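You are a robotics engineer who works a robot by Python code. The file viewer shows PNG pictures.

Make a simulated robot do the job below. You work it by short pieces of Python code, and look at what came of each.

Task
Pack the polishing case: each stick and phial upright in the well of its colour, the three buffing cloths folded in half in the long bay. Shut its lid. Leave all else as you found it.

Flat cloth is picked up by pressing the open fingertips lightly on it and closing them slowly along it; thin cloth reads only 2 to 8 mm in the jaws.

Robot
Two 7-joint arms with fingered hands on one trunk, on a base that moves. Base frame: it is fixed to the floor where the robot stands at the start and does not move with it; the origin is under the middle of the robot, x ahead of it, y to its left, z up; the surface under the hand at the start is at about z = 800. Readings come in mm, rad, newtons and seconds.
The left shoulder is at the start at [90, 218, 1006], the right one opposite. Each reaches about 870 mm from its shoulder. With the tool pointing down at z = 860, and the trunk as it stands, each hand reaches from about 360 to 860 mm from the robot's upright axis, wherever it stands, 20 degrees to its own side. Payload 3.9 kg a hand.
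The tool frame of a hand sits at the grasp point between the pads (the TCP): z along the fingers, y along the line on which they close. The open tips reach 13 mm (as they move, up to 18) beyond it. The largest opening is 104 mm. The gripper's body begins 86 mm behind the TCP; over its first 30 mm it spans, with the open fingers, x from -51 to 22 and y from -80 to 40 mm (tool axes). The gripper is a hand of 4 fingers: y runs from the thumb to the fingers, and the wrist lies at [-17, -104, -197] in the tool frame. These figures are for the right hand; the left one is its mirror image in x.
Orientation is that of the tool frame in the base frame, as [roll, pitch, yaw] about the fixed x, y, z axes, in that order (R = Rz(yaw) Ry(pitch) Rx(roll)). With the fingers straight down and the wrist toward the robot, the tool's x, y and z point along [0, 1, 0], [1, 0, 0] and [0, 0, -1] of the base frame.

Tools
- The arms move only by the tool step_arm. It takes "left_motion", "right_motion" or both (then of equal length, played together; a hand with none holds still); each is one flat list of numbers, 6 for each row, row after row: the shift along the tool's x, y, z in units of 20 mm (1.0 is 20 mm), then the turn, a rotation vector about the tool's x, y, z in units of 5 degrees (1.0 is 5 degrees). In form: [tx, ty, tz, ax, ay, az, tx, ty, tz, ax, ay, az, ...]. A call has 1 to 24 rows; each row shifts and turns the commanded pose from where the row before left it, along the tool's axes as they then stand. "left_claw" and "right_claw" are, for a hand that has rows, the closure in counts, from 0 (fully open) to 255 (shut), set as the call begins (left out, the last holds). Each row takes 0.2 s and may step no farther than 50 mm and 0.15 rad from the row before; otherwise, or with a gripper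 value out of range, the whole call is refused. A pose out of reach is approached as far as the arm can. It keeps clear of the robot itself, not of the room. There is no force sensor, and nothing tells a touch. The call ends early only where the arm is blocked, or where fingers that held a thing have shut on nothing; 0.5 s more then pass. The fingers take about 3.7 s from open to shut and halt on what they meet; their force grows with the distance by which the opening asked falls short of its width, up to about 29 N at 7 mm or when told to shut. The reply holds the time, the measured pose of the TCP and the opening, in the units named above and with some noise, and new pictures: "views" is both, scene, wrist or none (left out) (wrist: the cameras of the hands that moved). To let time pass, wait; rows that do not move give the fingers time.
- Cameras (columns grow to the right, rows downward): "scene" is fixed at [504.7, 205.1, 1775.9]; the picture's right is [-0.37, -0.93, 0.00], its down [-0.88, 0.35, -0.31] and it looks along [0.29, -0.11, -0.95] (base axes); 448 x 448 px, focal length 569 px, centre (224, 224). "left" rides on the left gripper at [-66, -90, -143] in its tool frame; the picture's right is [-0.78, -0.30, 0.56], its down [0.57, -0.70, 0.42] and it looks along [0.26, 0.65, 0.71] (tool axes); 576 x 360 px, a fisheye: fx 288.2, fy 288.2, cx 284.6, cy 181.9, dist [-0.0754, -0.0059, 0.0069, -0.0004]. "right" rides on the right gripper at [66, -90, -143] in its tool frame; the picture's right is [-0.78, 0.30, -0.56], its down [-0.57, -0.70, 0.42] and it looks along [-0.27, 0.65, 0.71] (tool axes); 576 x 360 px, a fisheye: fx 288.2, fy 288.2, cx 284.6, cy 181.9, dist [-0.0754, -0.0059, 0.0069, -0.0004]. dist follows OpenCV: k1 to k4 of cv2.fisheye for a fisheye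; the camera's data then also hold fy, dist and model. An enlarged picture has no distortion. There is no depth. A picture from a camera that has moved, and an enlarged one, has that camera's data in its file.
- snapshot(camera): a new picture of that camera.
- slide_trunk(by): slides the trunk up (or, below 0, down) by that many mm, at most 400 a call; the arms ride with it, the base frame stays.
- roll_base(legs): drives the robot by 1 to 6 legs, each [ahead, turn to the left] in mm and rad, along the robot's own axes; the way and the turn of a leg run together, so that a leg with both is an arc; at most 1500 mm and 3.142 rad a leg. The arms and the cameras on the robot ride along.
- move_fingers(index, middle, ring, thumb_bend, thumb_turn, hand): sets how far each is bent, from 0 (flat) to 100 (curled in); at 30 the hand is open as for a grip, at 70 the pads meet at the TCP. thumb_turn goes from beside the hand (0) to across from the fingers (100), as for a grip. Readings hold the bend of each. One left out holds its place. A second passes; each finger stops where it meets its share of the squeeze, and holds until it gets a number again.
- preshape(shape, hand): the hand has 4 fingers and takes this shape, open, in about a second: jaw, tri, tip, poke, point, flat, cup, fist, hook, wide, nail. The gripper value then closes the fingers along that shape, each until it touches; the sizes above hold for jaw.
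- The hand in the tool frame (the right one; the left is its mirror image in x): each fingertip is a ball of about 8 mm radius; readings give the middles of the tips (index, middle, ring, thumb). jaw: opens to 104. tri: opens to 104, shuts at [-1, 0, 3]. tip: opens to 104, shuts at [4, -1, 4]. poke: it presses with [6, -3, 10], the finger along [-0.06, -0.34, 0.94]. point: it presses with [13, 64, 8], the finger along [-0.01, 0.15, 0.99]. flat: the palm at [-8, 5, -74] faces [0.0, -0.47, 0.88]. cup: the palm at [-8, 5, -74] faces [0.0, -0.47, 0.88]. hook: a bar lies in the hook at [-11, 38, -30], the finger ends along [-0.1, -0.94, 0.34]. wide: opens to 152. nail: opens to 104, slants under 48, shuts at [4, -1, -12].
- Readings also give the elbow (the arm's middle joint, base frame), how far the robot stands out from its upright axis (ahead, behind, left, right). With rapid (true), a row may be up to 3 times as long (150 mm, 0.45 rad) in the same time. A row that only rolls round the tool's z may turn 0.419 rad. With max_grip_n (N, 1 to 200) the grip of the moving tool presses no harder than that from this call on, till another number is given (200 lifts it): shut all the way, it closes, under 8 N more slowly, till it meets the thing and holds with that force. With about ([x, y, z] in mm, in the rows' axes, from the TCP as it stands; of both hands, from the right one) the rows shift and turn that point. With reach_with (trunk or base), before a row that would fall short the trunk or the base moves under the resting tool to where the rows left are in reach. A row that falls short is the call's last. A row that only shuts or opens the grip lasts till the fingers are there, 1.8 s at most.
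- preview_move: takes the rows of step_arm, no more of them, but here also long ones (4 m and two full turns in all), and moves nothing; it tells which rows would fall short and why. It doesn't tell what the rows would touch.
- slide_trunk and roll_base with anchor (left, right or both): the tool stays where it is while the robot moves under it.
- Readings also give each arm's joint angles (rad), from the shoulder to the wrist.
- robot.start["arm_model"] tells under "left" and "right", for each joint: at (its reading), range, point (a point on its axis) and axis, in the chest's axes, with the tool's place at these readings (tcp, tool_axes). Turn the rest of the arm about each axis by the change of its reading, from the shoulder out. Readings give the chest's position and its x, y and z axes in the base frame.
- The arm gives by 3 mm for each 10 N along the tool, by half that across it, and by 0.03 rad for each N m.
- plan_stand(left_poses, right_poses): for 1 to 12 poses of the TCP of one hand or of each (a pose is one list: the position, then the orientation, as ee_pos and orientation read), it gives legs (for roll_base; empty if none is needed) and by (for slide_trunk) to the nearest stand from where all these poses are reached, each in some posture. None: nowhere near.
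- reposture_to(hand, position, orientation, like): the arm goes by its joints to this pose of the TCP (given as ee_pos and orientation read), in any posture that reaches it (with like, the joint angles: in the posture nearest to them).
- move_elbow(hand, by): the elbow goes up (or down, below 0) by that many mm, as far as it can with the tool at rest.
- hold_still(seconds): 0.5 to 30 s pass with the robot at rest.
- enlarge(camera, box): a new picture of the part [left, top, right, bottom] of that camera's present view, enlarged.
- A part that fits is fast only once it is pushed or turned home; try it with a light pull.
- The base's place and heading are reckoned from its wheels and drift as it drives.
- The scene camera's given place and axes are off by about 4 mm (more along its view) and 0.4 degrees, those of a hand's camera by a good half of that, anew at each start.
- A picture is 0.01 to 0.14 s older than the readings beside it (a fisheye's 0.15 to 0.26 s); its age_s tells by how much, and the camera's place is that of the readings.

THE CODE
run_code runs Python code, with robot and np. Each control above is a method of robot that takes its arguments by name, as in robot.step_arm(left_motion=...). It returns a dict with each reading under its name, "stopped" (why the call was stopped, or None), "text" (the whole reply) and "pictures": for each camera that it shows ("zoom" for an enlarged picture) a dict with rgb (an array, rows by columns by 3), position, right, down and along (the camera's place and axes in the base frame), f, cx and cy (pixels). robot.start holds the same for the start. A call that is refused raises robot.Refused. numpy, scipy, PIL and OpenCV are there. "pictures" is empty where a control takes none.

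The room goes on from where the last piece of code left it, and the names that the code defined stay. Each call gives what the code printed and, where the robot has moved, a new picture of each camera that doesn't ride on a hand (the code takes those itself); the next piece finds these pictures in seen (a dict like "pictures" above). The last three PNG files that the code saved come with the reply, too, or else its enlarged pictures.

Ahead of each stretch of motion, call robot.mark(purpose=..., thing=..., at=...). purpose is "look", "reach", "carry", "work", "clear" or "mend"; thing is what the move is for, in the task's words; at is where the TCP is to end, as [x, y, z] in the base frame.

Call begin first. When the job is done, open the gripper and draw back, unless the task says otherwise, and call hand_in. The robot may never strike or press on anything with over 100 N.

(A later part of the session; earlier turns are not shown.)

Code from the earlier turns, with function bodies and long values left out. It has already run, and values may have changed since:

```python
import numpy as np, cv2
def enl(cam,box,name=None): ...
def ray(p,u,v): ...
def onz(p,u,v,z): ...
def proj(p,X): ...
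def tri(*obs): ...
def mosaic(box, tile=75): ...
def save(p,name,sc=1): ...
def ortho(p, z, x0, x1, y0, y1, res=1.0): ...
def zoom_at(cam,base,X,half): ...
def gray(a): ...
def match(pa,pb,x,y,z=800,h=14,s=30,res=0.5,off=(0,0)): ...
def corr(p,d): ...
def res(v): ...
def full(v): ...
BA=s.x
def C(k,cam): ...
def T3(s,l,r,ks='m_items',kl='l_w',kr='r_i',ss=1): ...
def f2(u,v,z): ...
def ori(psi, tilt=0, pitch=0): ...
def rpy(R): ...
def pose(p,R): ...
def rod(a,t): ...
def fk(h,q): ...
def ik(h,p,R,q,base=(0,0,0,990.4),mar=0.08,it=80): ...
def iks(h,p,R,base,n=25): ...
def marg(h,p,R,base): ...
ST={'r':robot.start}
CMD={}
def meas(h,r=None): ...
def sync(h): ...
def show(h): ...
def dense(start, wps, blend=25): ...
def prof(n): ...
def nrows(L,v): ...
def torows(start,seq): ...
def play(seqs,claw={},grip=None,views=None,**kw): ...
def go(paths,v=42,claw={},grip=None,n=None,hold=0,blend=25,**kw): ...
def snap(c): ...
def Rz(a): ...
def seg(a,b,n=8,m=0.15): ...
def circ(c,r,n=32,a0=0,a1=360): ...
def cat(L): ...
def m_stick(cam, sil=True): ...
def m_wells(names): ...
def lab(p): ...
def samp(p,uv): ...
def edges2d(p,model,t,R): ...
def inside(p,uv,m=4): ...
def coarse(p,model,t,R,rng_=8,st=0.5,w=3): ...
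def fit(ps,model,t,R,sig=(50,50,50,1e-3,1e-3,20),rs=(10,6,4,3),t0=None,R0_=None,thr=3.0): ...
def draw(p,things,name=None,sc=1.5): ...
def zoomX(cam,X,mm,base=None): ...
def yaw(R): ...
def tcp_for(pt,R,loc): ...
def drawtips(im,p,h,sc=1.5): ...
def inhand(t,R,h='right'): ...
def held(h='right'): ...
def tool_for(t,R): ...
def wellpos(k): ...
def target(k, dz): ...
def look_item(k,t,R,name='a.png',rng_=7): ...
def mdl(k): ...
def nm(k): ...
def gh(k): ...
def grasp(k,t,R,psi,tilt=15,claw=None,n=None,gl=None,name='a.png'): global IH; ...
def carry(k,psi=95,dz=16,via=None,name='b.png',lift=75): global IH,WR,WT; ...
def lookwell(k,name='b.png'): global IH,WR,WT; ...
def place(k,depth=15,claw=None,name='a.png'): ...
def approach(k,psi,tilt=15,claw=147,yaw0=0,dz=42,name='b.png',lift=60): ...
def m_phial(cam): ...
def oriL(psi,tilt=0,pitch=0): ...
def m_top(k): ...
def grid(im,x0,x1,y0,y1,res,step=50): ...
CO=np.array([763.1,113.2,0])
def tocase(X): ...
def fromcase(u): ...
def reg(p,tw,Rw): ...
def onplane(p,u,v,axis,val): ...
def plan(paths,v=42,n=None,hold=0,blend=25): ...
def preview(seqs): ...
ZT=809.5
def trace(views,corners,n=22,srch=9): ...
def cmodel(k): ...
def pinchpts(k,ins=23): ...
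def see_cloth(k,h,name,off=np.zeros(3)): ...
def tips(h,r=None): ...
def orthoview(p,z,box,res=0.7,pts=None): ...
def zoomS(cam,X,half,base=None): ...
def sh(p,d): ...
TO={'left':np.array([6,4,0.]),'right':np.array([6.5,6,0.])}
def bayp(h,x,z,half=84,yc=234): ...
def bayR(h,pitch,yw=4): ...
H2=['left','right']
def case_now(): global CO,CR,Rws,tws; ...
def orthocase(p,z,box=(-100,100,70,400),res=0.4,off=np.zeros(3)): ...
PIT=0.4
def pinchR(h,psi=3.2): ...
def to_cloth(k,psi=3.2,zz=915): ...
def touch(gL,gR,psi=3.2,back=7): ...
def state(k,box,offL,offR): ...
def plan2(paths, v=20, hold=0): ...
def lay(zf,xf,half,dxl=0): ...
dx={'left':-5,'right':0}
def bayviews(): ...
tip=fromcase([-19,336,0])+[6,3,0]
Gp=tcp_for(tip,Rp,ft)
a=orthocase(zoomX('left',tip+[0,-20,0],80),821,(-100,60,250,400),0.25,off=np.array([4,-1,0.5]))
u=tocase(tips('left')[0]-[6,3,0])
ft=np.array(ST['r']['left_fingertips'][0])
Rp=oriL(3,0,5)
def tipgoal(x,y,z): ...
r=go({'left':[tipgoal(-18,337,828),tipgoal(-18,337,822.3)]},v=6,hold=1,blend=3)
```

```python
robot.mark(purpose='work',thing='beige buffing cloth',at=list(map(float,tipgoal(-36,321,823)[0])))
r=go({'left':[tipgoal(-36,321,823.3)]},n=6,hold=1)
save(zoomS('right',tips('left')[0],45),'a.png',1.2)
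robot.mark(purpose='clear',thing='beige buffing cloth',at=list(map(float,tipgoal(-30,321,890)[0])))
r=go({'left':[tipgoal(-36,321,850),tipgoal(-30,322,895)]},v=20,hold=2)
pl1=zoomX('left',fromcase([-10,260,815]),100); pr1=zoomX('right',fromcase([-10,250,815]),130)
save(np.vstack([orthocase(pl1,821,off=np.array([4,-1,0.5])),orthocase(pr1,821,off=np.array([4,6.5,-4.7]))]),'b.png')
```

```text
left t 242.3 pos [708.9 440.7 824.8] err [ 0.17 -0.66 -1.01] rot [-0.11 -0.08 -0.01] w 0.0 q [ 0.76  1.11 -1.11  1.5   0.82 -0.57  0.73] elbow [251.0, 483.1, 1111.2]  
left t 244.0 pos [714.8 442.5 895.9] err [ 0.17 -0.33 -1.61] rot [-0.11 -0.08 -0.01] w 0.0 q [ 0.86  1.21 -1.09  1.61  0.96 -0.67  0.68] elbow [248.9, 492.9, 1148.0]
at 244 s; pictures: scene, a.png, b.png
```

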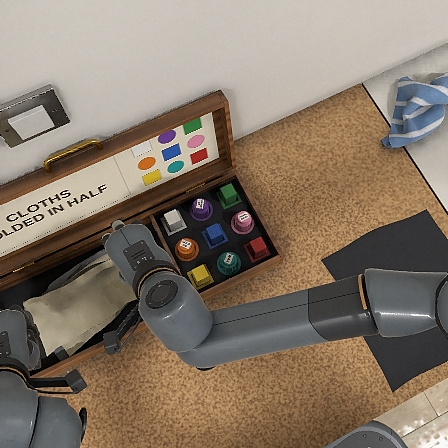

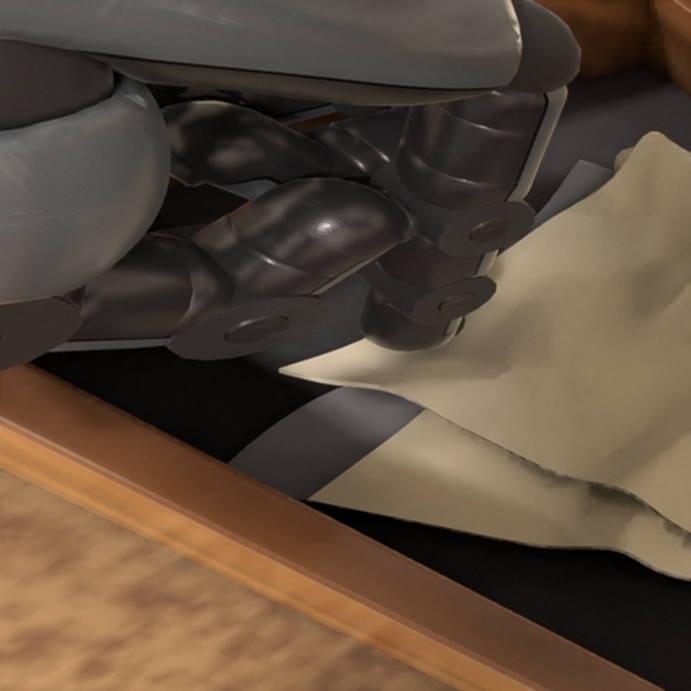

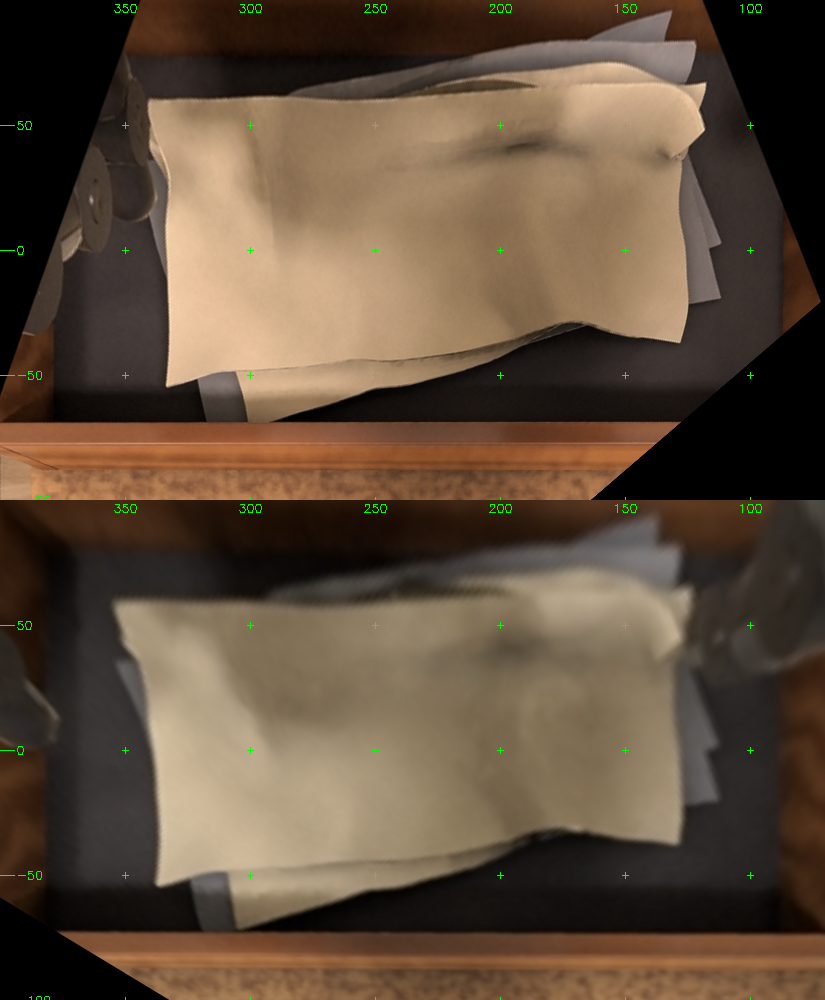

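```python
save(zoomS('left',fromcase([0,165,822]),45),'a.png',1.6)
save(zoomS('right',fromcase([-15,180,822]),70),'b.png',1.6)
save(zoomS('right',fromcase([10,310,822]),55),'c.png',1.6)
```

```text
at 244 s; pictures: a.png, b.png, c.png
```

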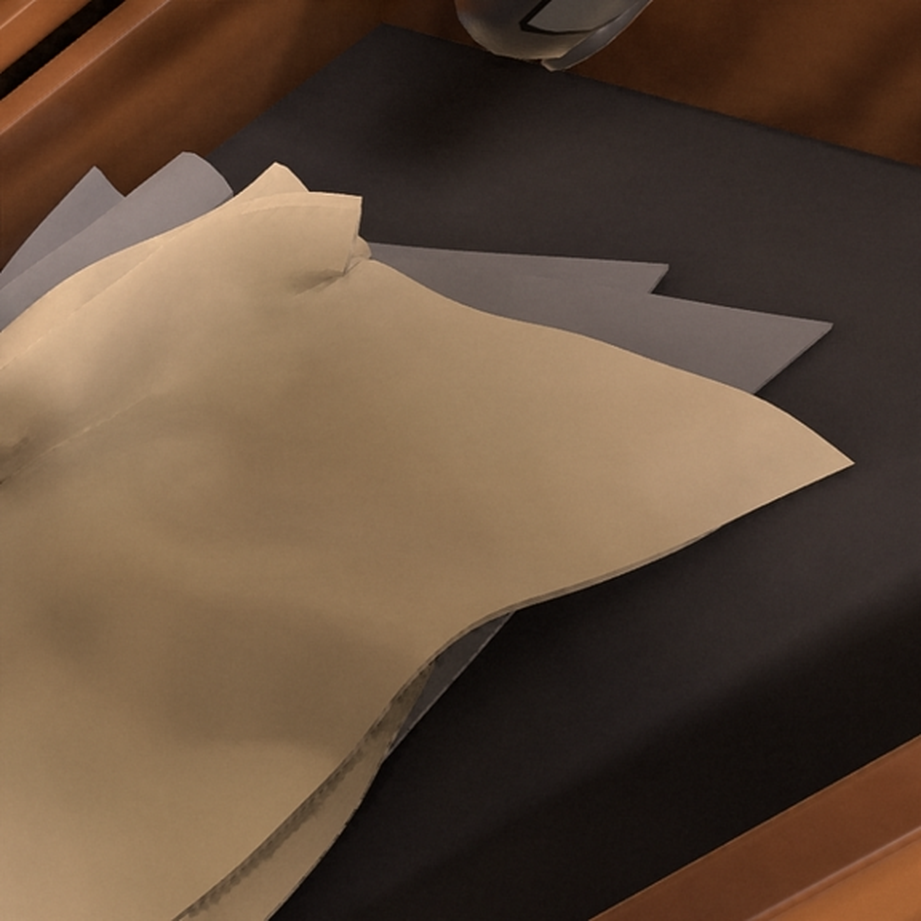

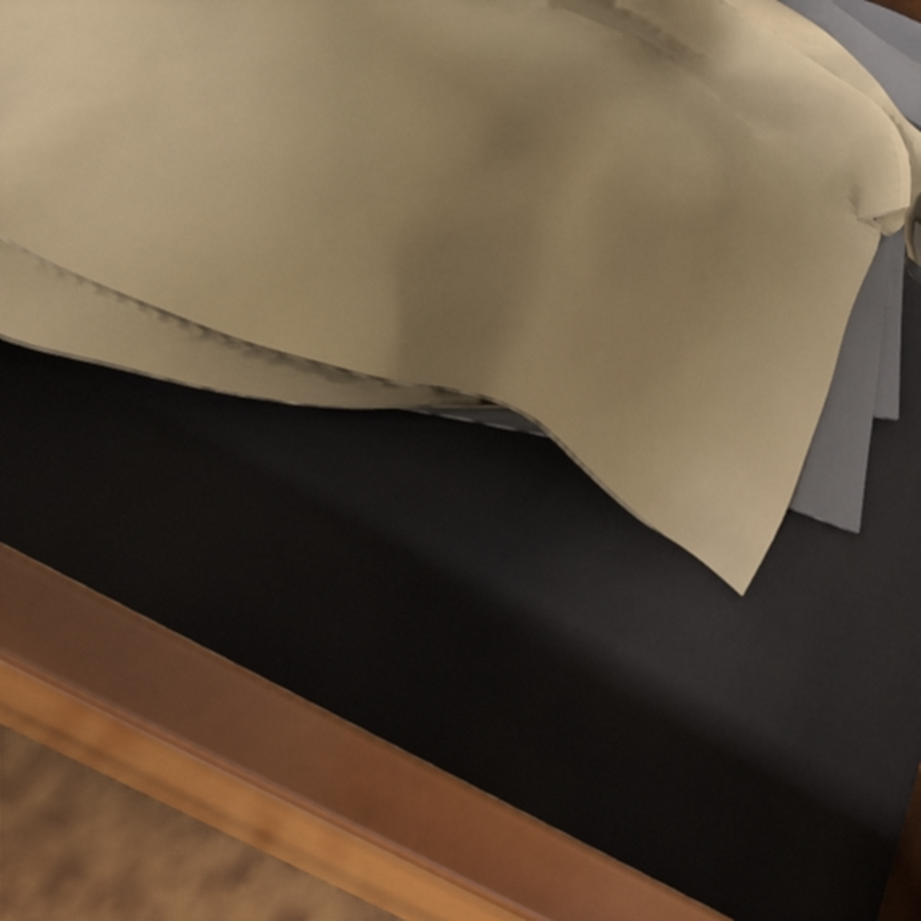

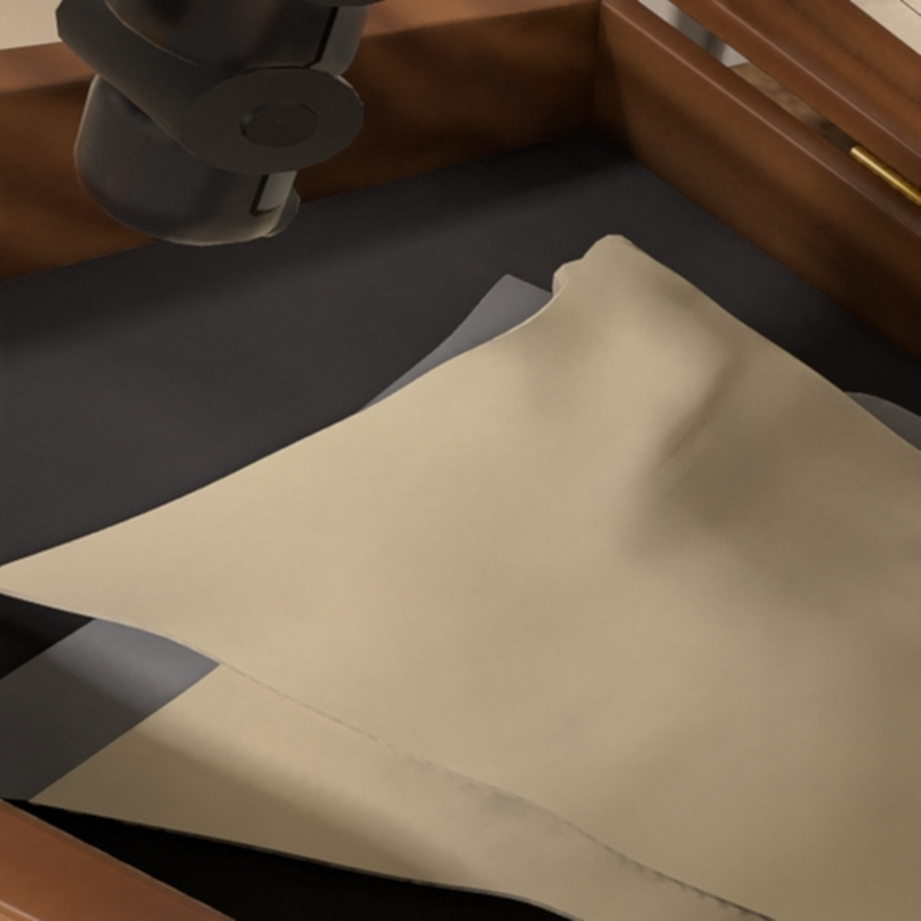

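```python
robot.mark(purpose='mend',thing='beige buffing cloth',at=list(map(float,tipgoal(-60,290,825)[0])))
Rpin=ori(9,0,0); pin=fromcase([0,140,0])+TO['right']; pin[2]=830.5
paths={'left':[tipgoal(-58,290,870),tipgoal(-60,288,836),tipgoal(-60,288,824.8)],'right':[(pin+[0,0,45],Rpin),(pin+[0,0,12],Rpin),(pin,Rpin)]}
sq=plan2(paths,v=10,hold=2); tx=preview(sq); print(tx[:100]); assert 'every row' in tx
r=play(sq); print(tips('left')[0],tips('right'))
save(zoomX('right',tips('left')[0],60),'a.png',1.3)
save(zoomX('left',meas('right')[0],60),'b.png',1.3)
```

```text
every row is in reach
left fingertips at the last pose, as now bent (base frame): [[688.0, 399.0, 82
left t 247.5 pos [688.5 405.  832.5] err [ 1.06 -1.54  5.19] rot [-0.11 -0.14 -0.12] w 0.0 q [ 0.73  1.16 -1.11  1.66  0.69 -0.62  0.89] elbow [238.0, 488.9, 1115.1]  
right t 247.5 pos [761.1 258.8 832.1] err [ 0.01 -0.68  1.6 ] rot [-0.16 -0.12  0.12] w 31.5 q [ 1.39 -0.02 -1.67  0.7   0.95 -0.93  1.4 ] elbow [469.1, -51.0, 1124.9]  
[690.   397.66 830.01] [[782.44 271.02 827.21]
 [784.92 251.17 829.37]
 [737.39 254.48 829.06]]
at 248 s; pictures: scene, a.png, b.png
```

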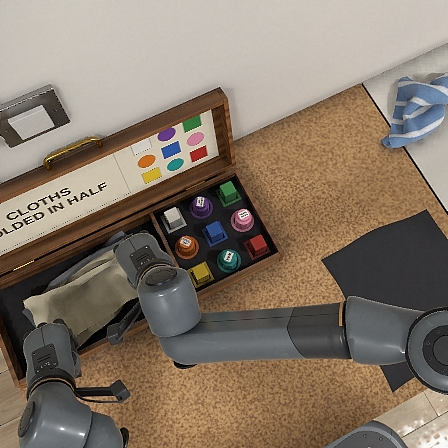

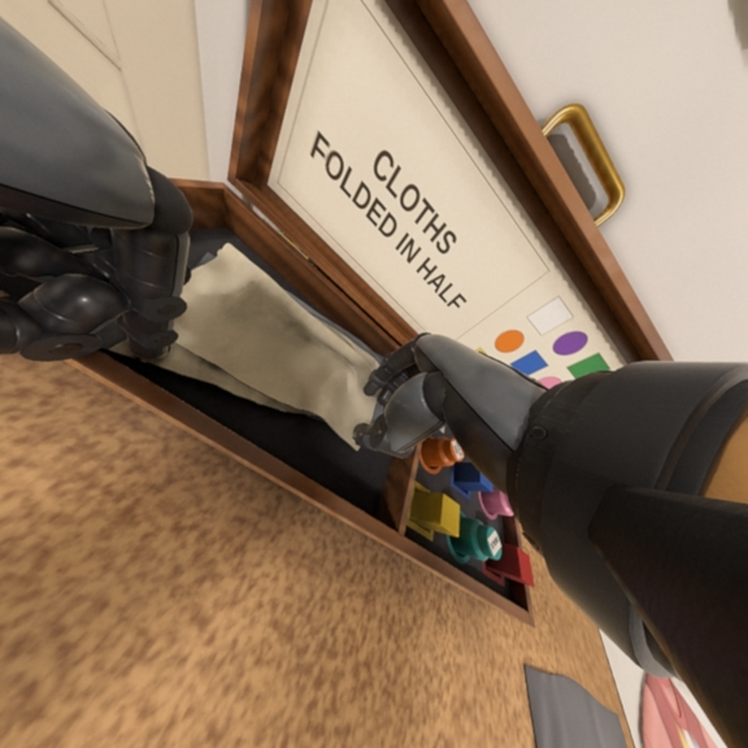

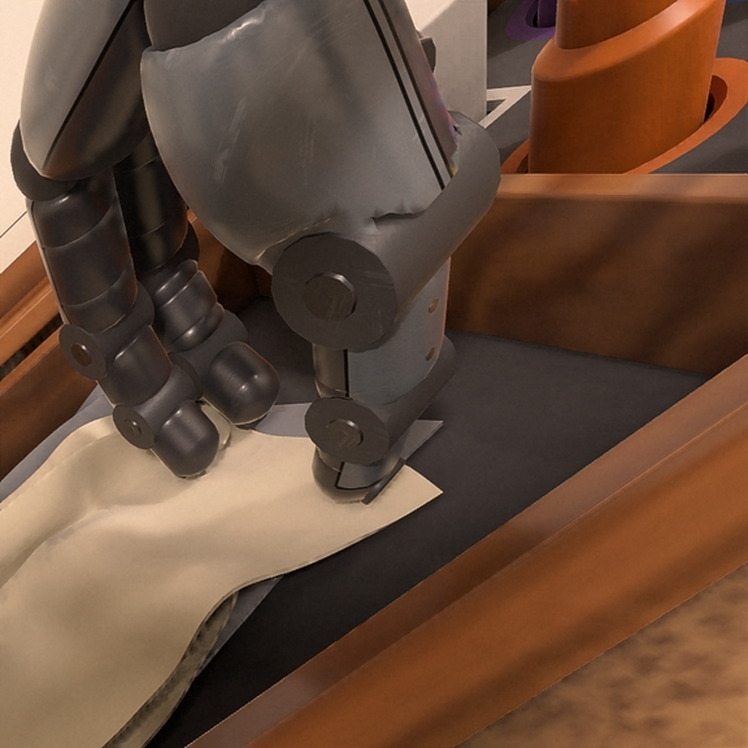

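```python
p0,Rc=CMD['left']
r=go({'left':[(p0+[0,0,26],Rc)]},n=3)
case_now()
r=robot.move_fingers(index=42,hand='left'); ST['r']=r; print(r['left_fingertips'])
ft=np.array(r['left_fingertips'][0]); Rp=oriL(3,0,-14)
r=go({'left':[tipgoal(-60,288,846),tipgoal(-60,288,834)]},v=14,hold=2,blend=6); print(tips('left')[0],r['left_fingertips'][0])
a=orthocase(zoomX('left',tips('left')[0]+[0,-10,-10],70),822,(-100,20,220,370),0.2,off=np.array([4,-1,0.5])); u=tocase(tips('left')[0]-[6,3,0]); print(u)
cv2.circle(a,(int((370-u[1])/0.2),int((20-u[0])/0.2)),40,(255,0,0),1); save(a,'b.png')
save(zoomS('right',tips('left')[0]+[-10,0,10],50),'a.png',1.3)
```

```text
left t 249.7 pos [687.9 406.3 851.5] err [ 0.46 -0.24 -1.81] rot [-0.11 -0.02 -0.01] w 0.0 q [ 0.74  1.19 -1.1   1.71  0.72 -0.66  0.87] elbow [234.0, 493.9, 1125.0]  
case [771.04 112.1  838.2 ] 5.29058041266968 (227, 232, 0.47)
[[-8.7, 25.1, 5.4], [11.1, -4.3, -45.3], [30.2, -7.1, -54.5], [-6.6, -3.0, -39.8]]
left t 253.7 pos [668.1 403.7 843.4] err [ 0.83 -0.12 -1.91] rot [ 0.19 -0.26 -0.07] w 50.2 q [ 0.94  1.12 -1.18  1.58  1.15 -0.95  0.6 ] elbow [275.9, 480.1, 1142.9]  
[710.48 395.2  829.02] [-10.7, 44.1, 4.0]
[-40.45 285.04 829.02]
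at 254 s; pictures: scene, b.png, a.png
```

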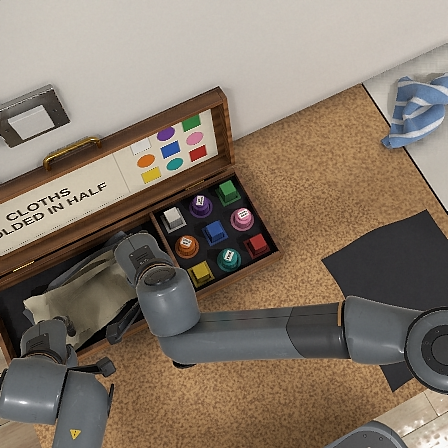

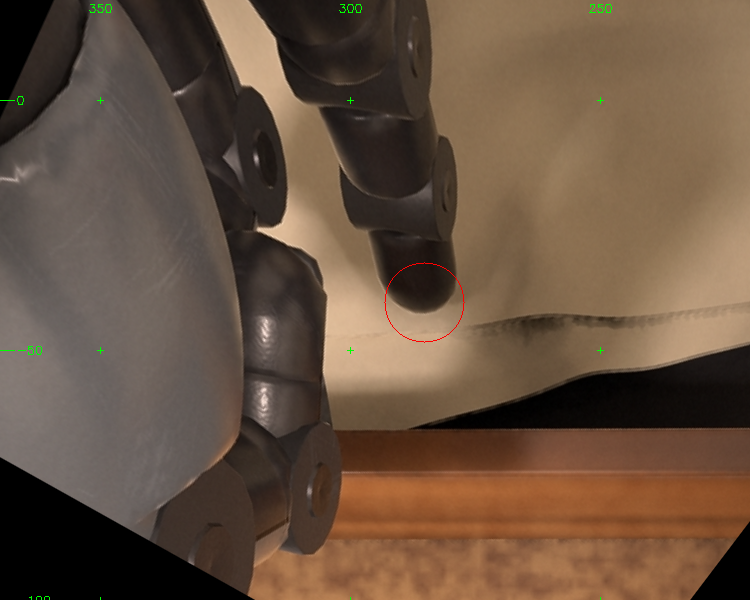

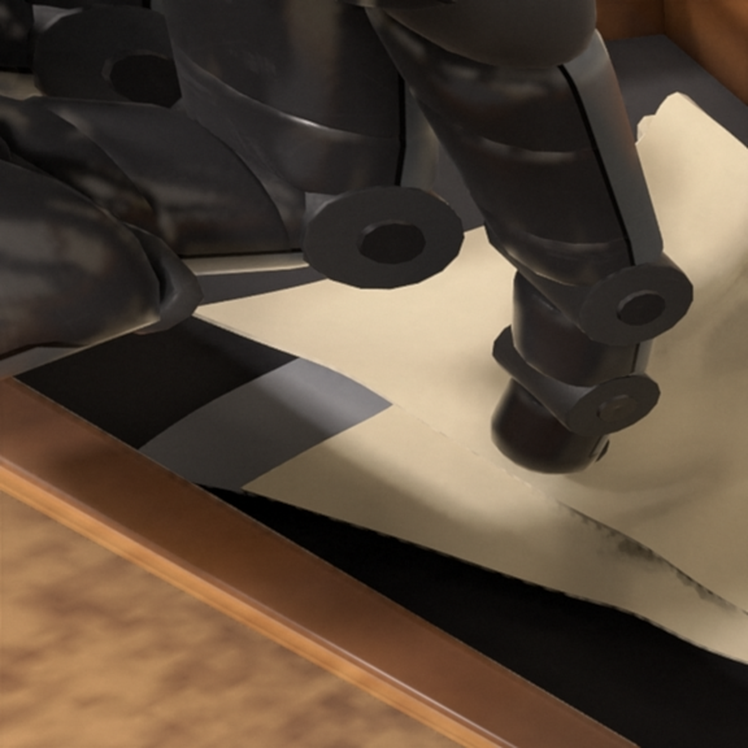

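```python
ft=np.array(ST['r']['left_fingertips'][0])
r=go({'left':[tipgoal(-59,290,833),tipgoal(-59,290,825)]},v=7,hold=1,blend=3); print(tips('left')[0],r['left_fingertips'][0])
give=meas('left')[0][2]-CMD['left'][0][2]+1.8; print('give',give)
save(zoomS('right',tips('left')[0]+[-5,10,5],50),'a.png',1.1)
if give<4.5:
    z=825+min(0,give-1.3) if give<1.3 else 825+max(0,give-1.8)
    robot.mark(purpose='work',thing='beige buffing cloth',at=list(map(float,tipgoal(-61,320,z)[0])))
    r=go({'left':[tipgoal(-59,291,z),tipgoal(-61,320,z-0.5)]},n=8,hold=1,blend=1); print(tips('left')[0])
    save(zoomS('right',tips('left')[0]+[0,-20,5],70),'b.png',1.3)
    save(orthocase(corr(mosaic([0,200,225,424],tile=112),BA[:6]),822),'c.png',1.2)
```

```text
left t 255.2 pos [650.3 406.2 837.8] err [ 1.08 -0.72 -1.75] rot [ 0.13 -0.38 -0.12] w 50.1 q [ 0.9   1.17 -1.17  1.65  1.13 -0.93  0.63] elbow [261.1, 488.1, 1145.1]  
[692.7  397.65 823.51] [-10.7, 44.1, 4.0]
give 0.0500614989505721
left t 257.2 pos [644.8 435.5 837.2] err [ 0.33 -1.11 -0.6 ] rot [ 0.13 -0.27 -0.24] w 50.3 q [ 0.88  1.2  -1.16  1.61  1.18 -0.9   0.55] elbow [252.9, 492.0, 1148.1]  
[689.04 426.55 822.89]
at 257 s; pictures: scene, a.png, b.png, c.png
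```

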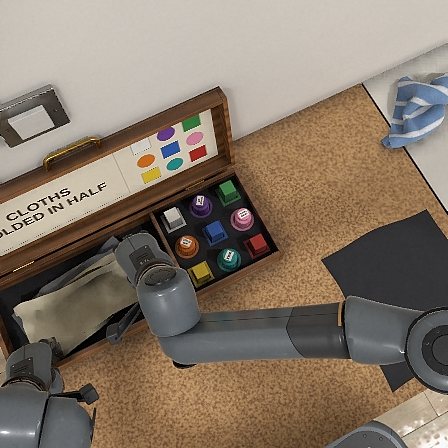

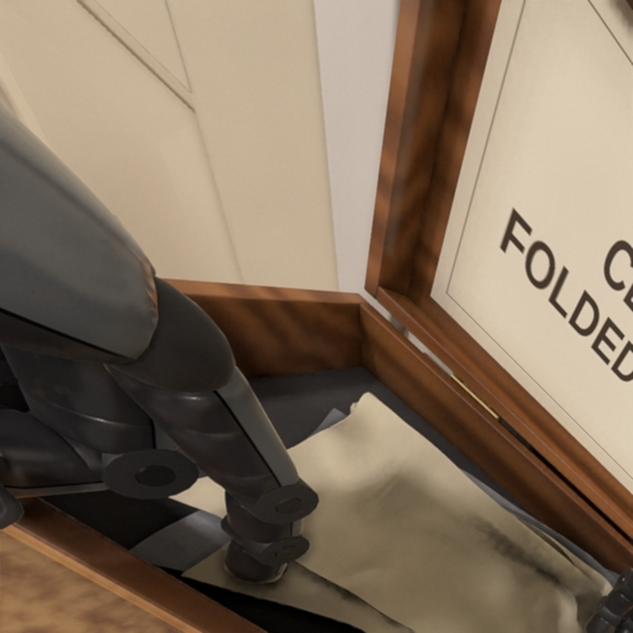

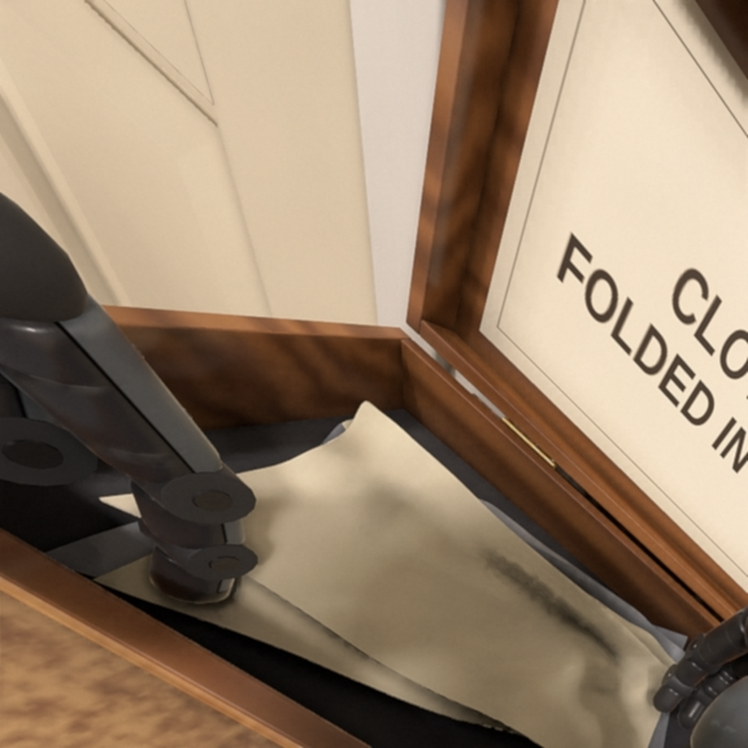

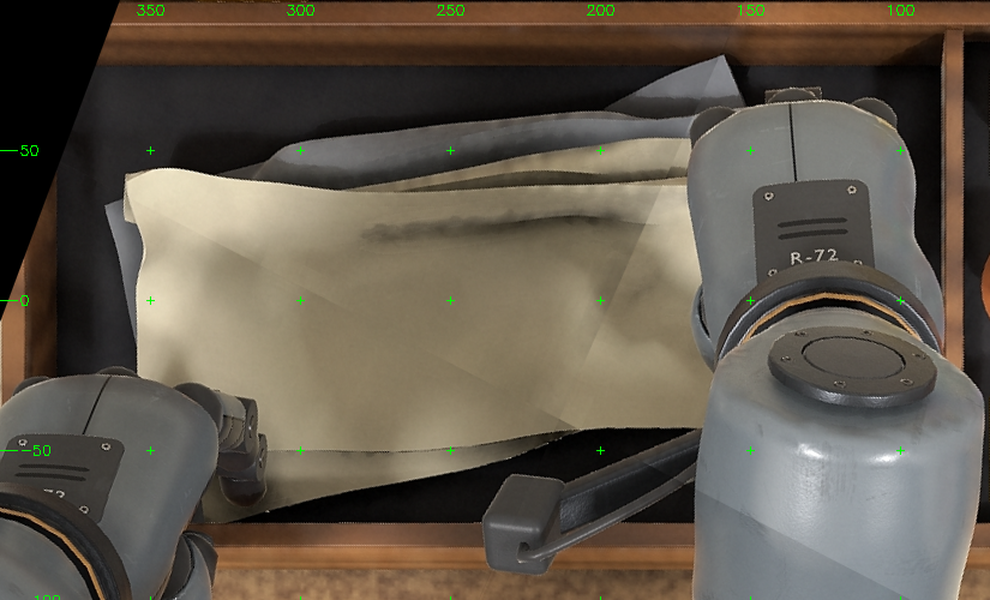

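```python
save(zoomS('left',fromcase([0,175,824]),55),'a.png',1.5)
save(orthocase(snap('right'),822,off=np.array([4,6.5,-4.7])),'b.png',1.2)
show('right')
```

```text
right t 257.2 pos [761.3 259.5 831.4] err [0.21 0.02 0.9 ] rot [-0.16 -0.06  0.12] w 31.5 q [ 1.39 -0.02 -1.67  0.7   0.95 -0.93  1.4 ] elbow [468.1, -51.2, 1124.9]
at 257 s; pictures: a.png, b.png
```

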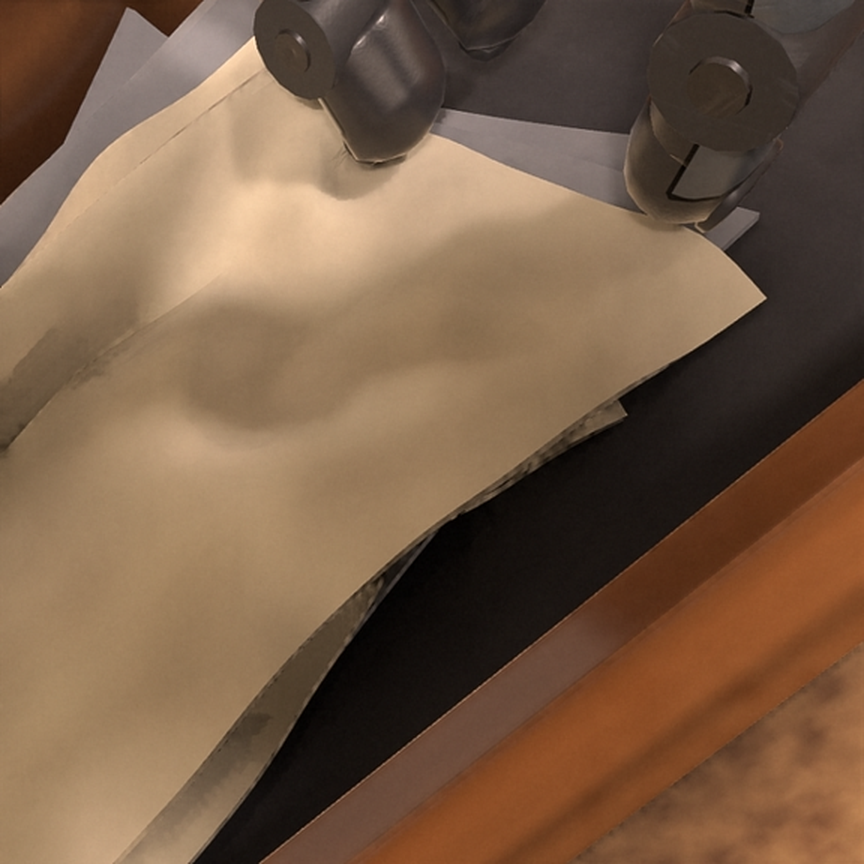

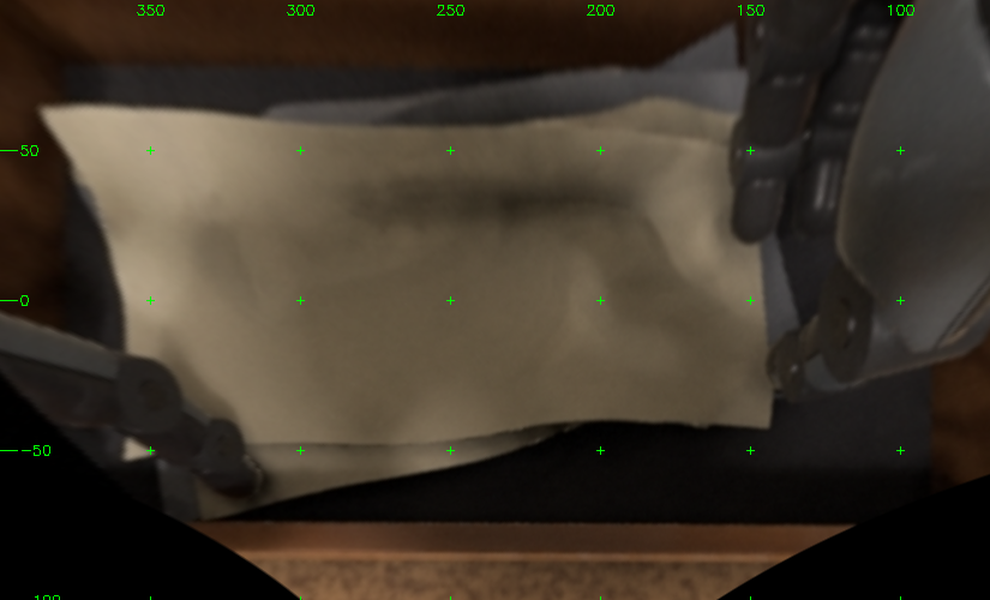

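```python
robot.mark(purpose='mend',thing='beige buffing cloth',at=list(map(float,fromcase([27,175,834])+TO['right'])))
def cp(h,x,y,z): return fromcase([x,y,z])+TO[h]
p0,Rc=CMD['left']; q0,Rq=CMD['right']
r=go({'left':[(p0+[0,0,45],Rc),(cp('left',-10,335,905),bayR('left',8))],'right':[(q0+[0,0,35],Rq),(cp('right',15,165,880),bayR('right',8))]},v=22,blend=15)
r=robot.preshape(shape='tri',hand='left'); ST['r']=r
r=go({'left':[(cp('left',15,337,880),bayR('left',8))],'right':[(cp('right',20,172,875),bayR('right',8))]},n=6,hold=8,claw={'left':172,'right':172})
print(r['left_fingertips'],r['right_fingertips'])
pl1=zoomX('left',fromcase([20,250,830]),110); pr1=zoomX('right',fromcase([20,270,830]),110)
save(np.vstack([orthocase(pl1,835,off=np.array([4,-1,0.5])),orthocase(pr1,835,off=np.array([4,6.5,-4.7]))]),'a.png')
save(zoomS('left',fromcase([30,170,835]),50),'b.png',1.2); save(zoomS('right',fromcase([30,340,835]),50),'c.png',1.2)
```

```text
left t 259.5 pos [737.2 448.3 903.4] err [ 1.01 -0.45 -1.6 ] rot [-0.   -0.11  0.1 ] w 50.3 q [ 0.88  1.17 -1.07  1.52  1.04 -0.6   0.57] elbow [258.9, 487.9, 1145.1]  
right t 259.5 pos [778.  283.9 880.9] err [0.74 0.12 0.9 ] rot [-0.14  0.15  0.18] w 31.5 q [ 1.46  0.   -1.69  0.76  0.85 -0.92  1.54] elbow [474.0, -51.1, 1144.9]  
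left t 263.4 pos [761.4 452.5 878.5] err [ 0.5  -0.55 -1.5 ] rot [-0.   -0.11  0.05] w 31.3 q [ 0.92  1.06 -1.1   1.35  1.08 -0.57  0.49] elbow [284.9, 471.0, 1130.0]  
right t 263.4 pos [782.1 291.2 876. ] err [ 0.51 -0.01  1.  ] rot [-0.02  0.17  0.19] w 33.9 q [ 1.48 -0.08 -1.77  0.62  0.96 -0.86  1.5 ] elbow [459.8, -30.9, 1143.1]  
[[-9.1, 25.7, 3.8], [10.9, 25.5, 3.4], [30.2, -7.1, -54.5], [0.1, -24.7, 2.9]] [[9.1, 24.7, 3.9], [-10.9, 25.0, 4.3], [-30.5, -6.3, -53.6], [-0.2, -25.8, 2.9]]
at 263 s; pictures: scene, a.png, b.png, c.png
```

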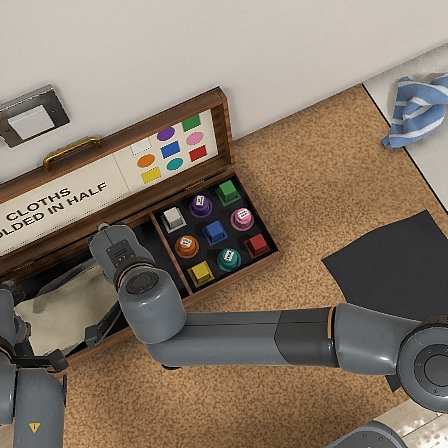

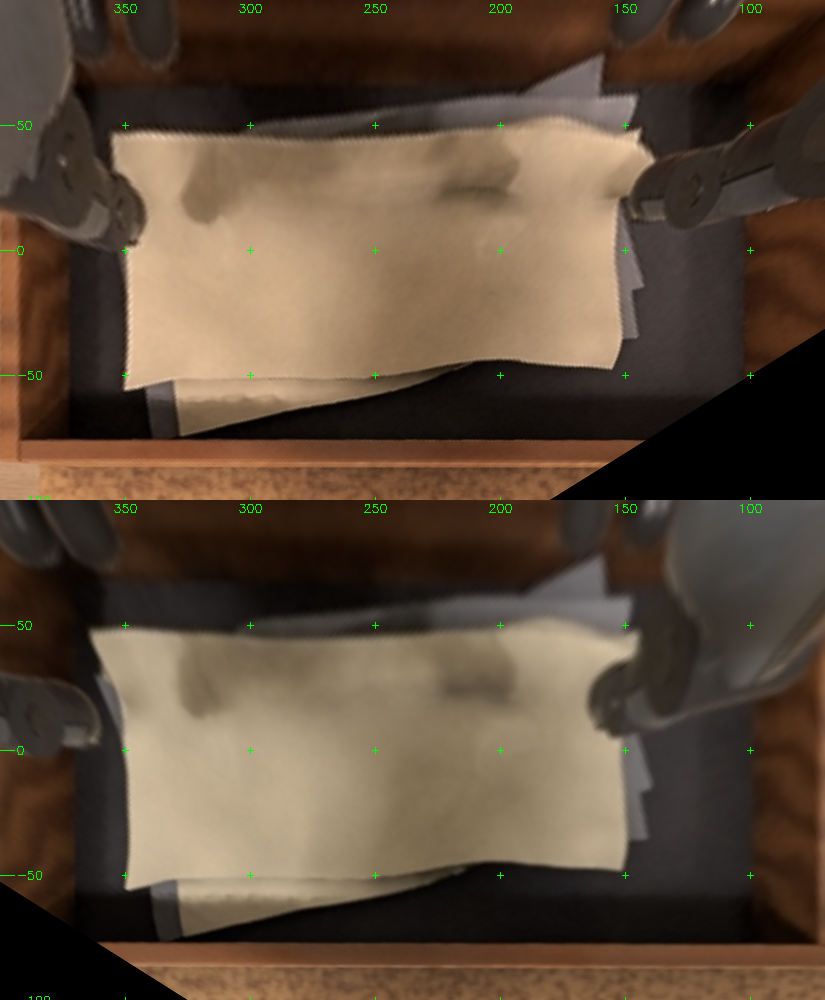

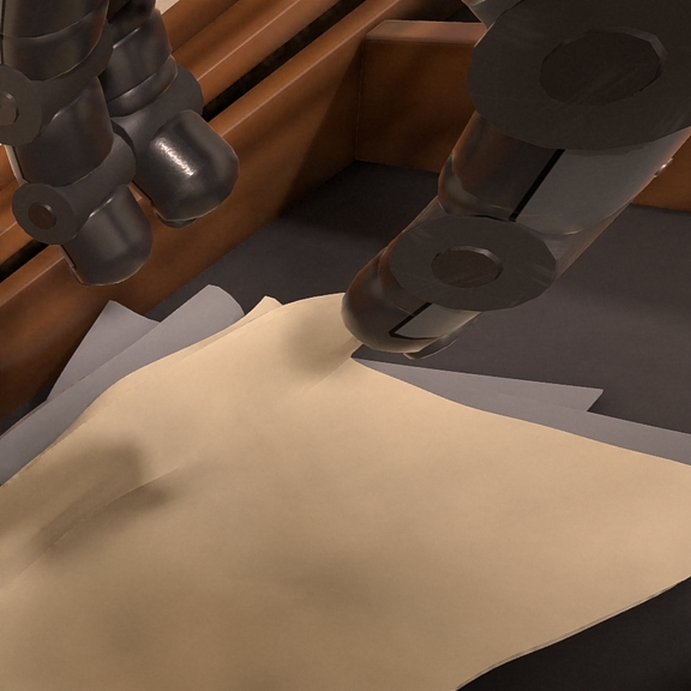

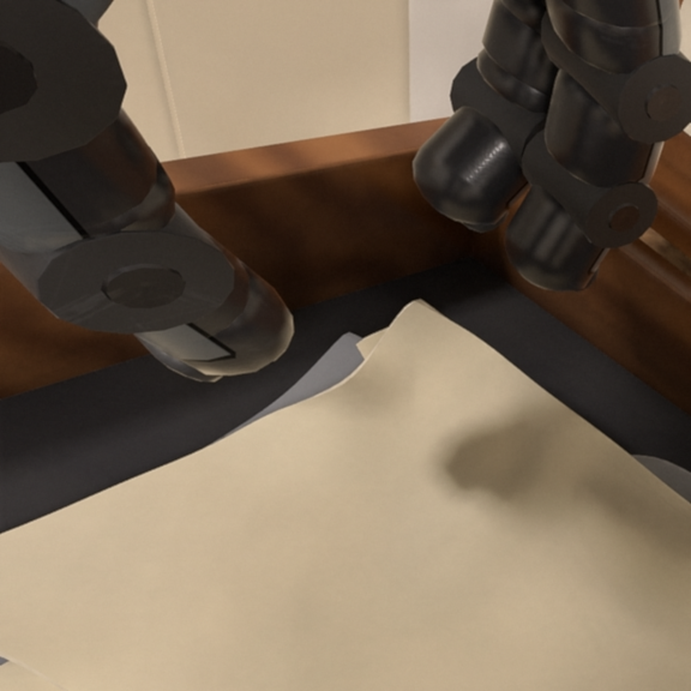

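```python
print(TO,PIT,ZT,CO)
S=snap('scene'); save(S,'a.png',2)
save(mosaic([140,130,440,355]),'b.png',0.7)
save(np.hstack([snap('left')['rgb'],snap('right')['rgb']]),'c.png',1.3)
```

```text
{'left': array([6., 4., 0.]), 'right': array([6.5, 6. , 0. ])} 0.4 809.5 [771.04 112.1    0.  ]
at 263 s; pictures: a.png, b.png, c.png
```

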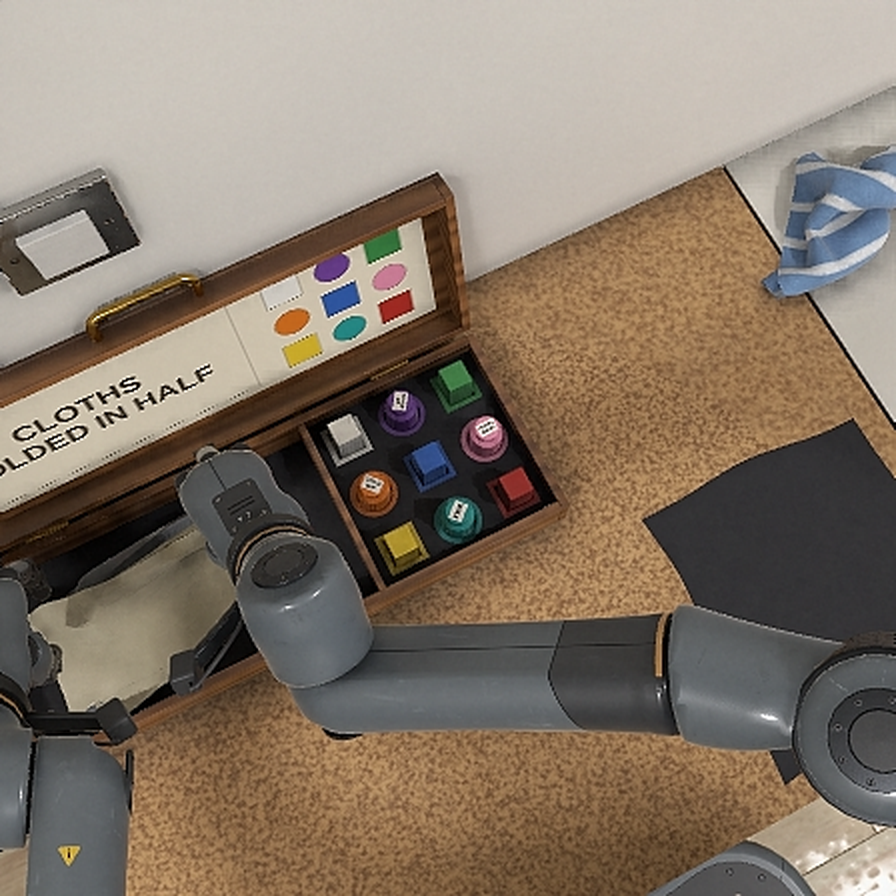

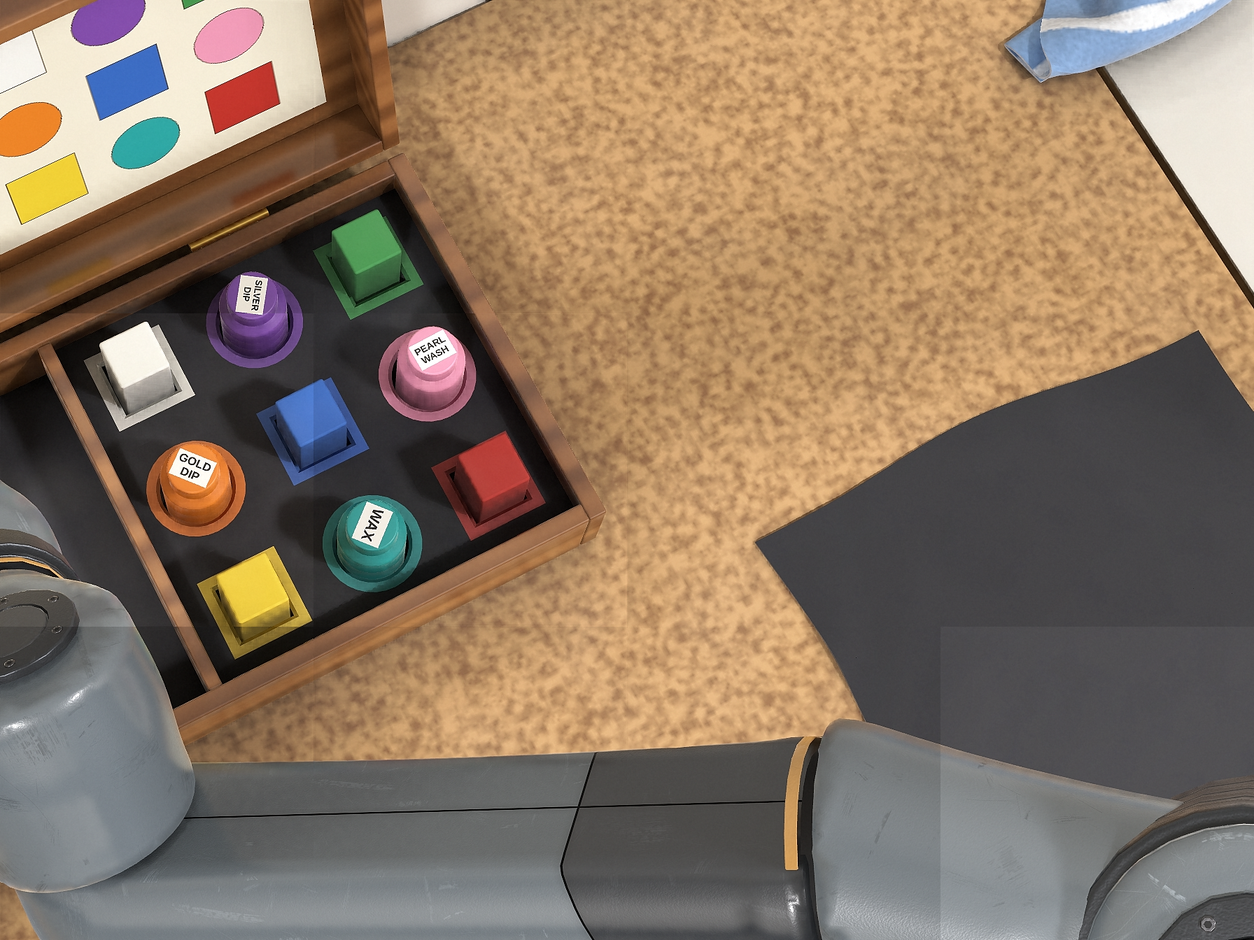

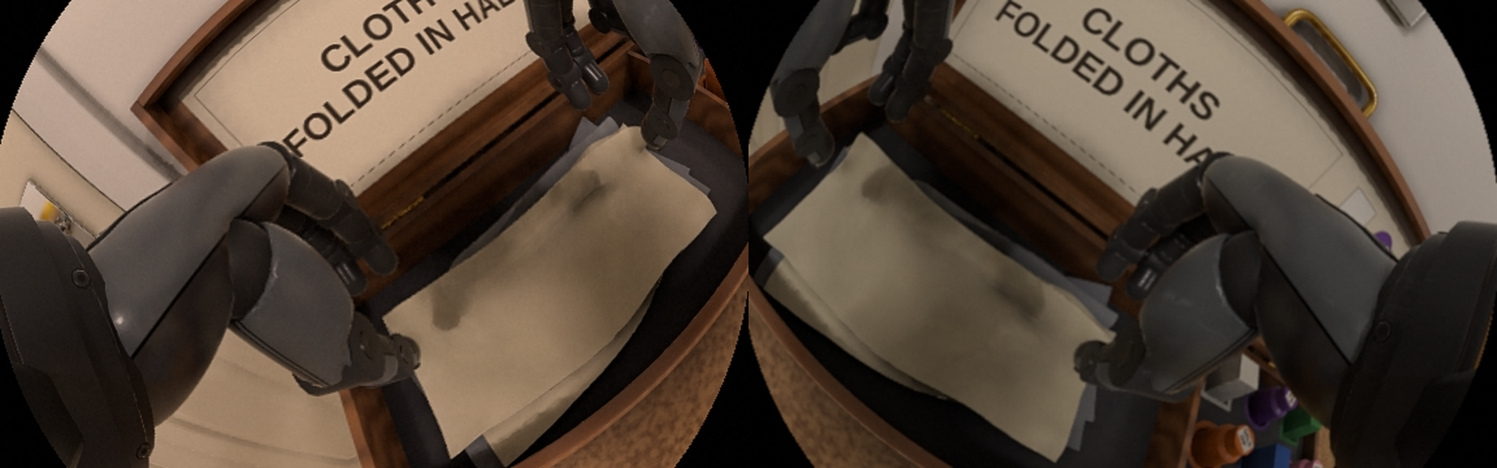

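```python
bayviews()
```

```text
at 263 s; pictures: a.png, b.png, c.png
```

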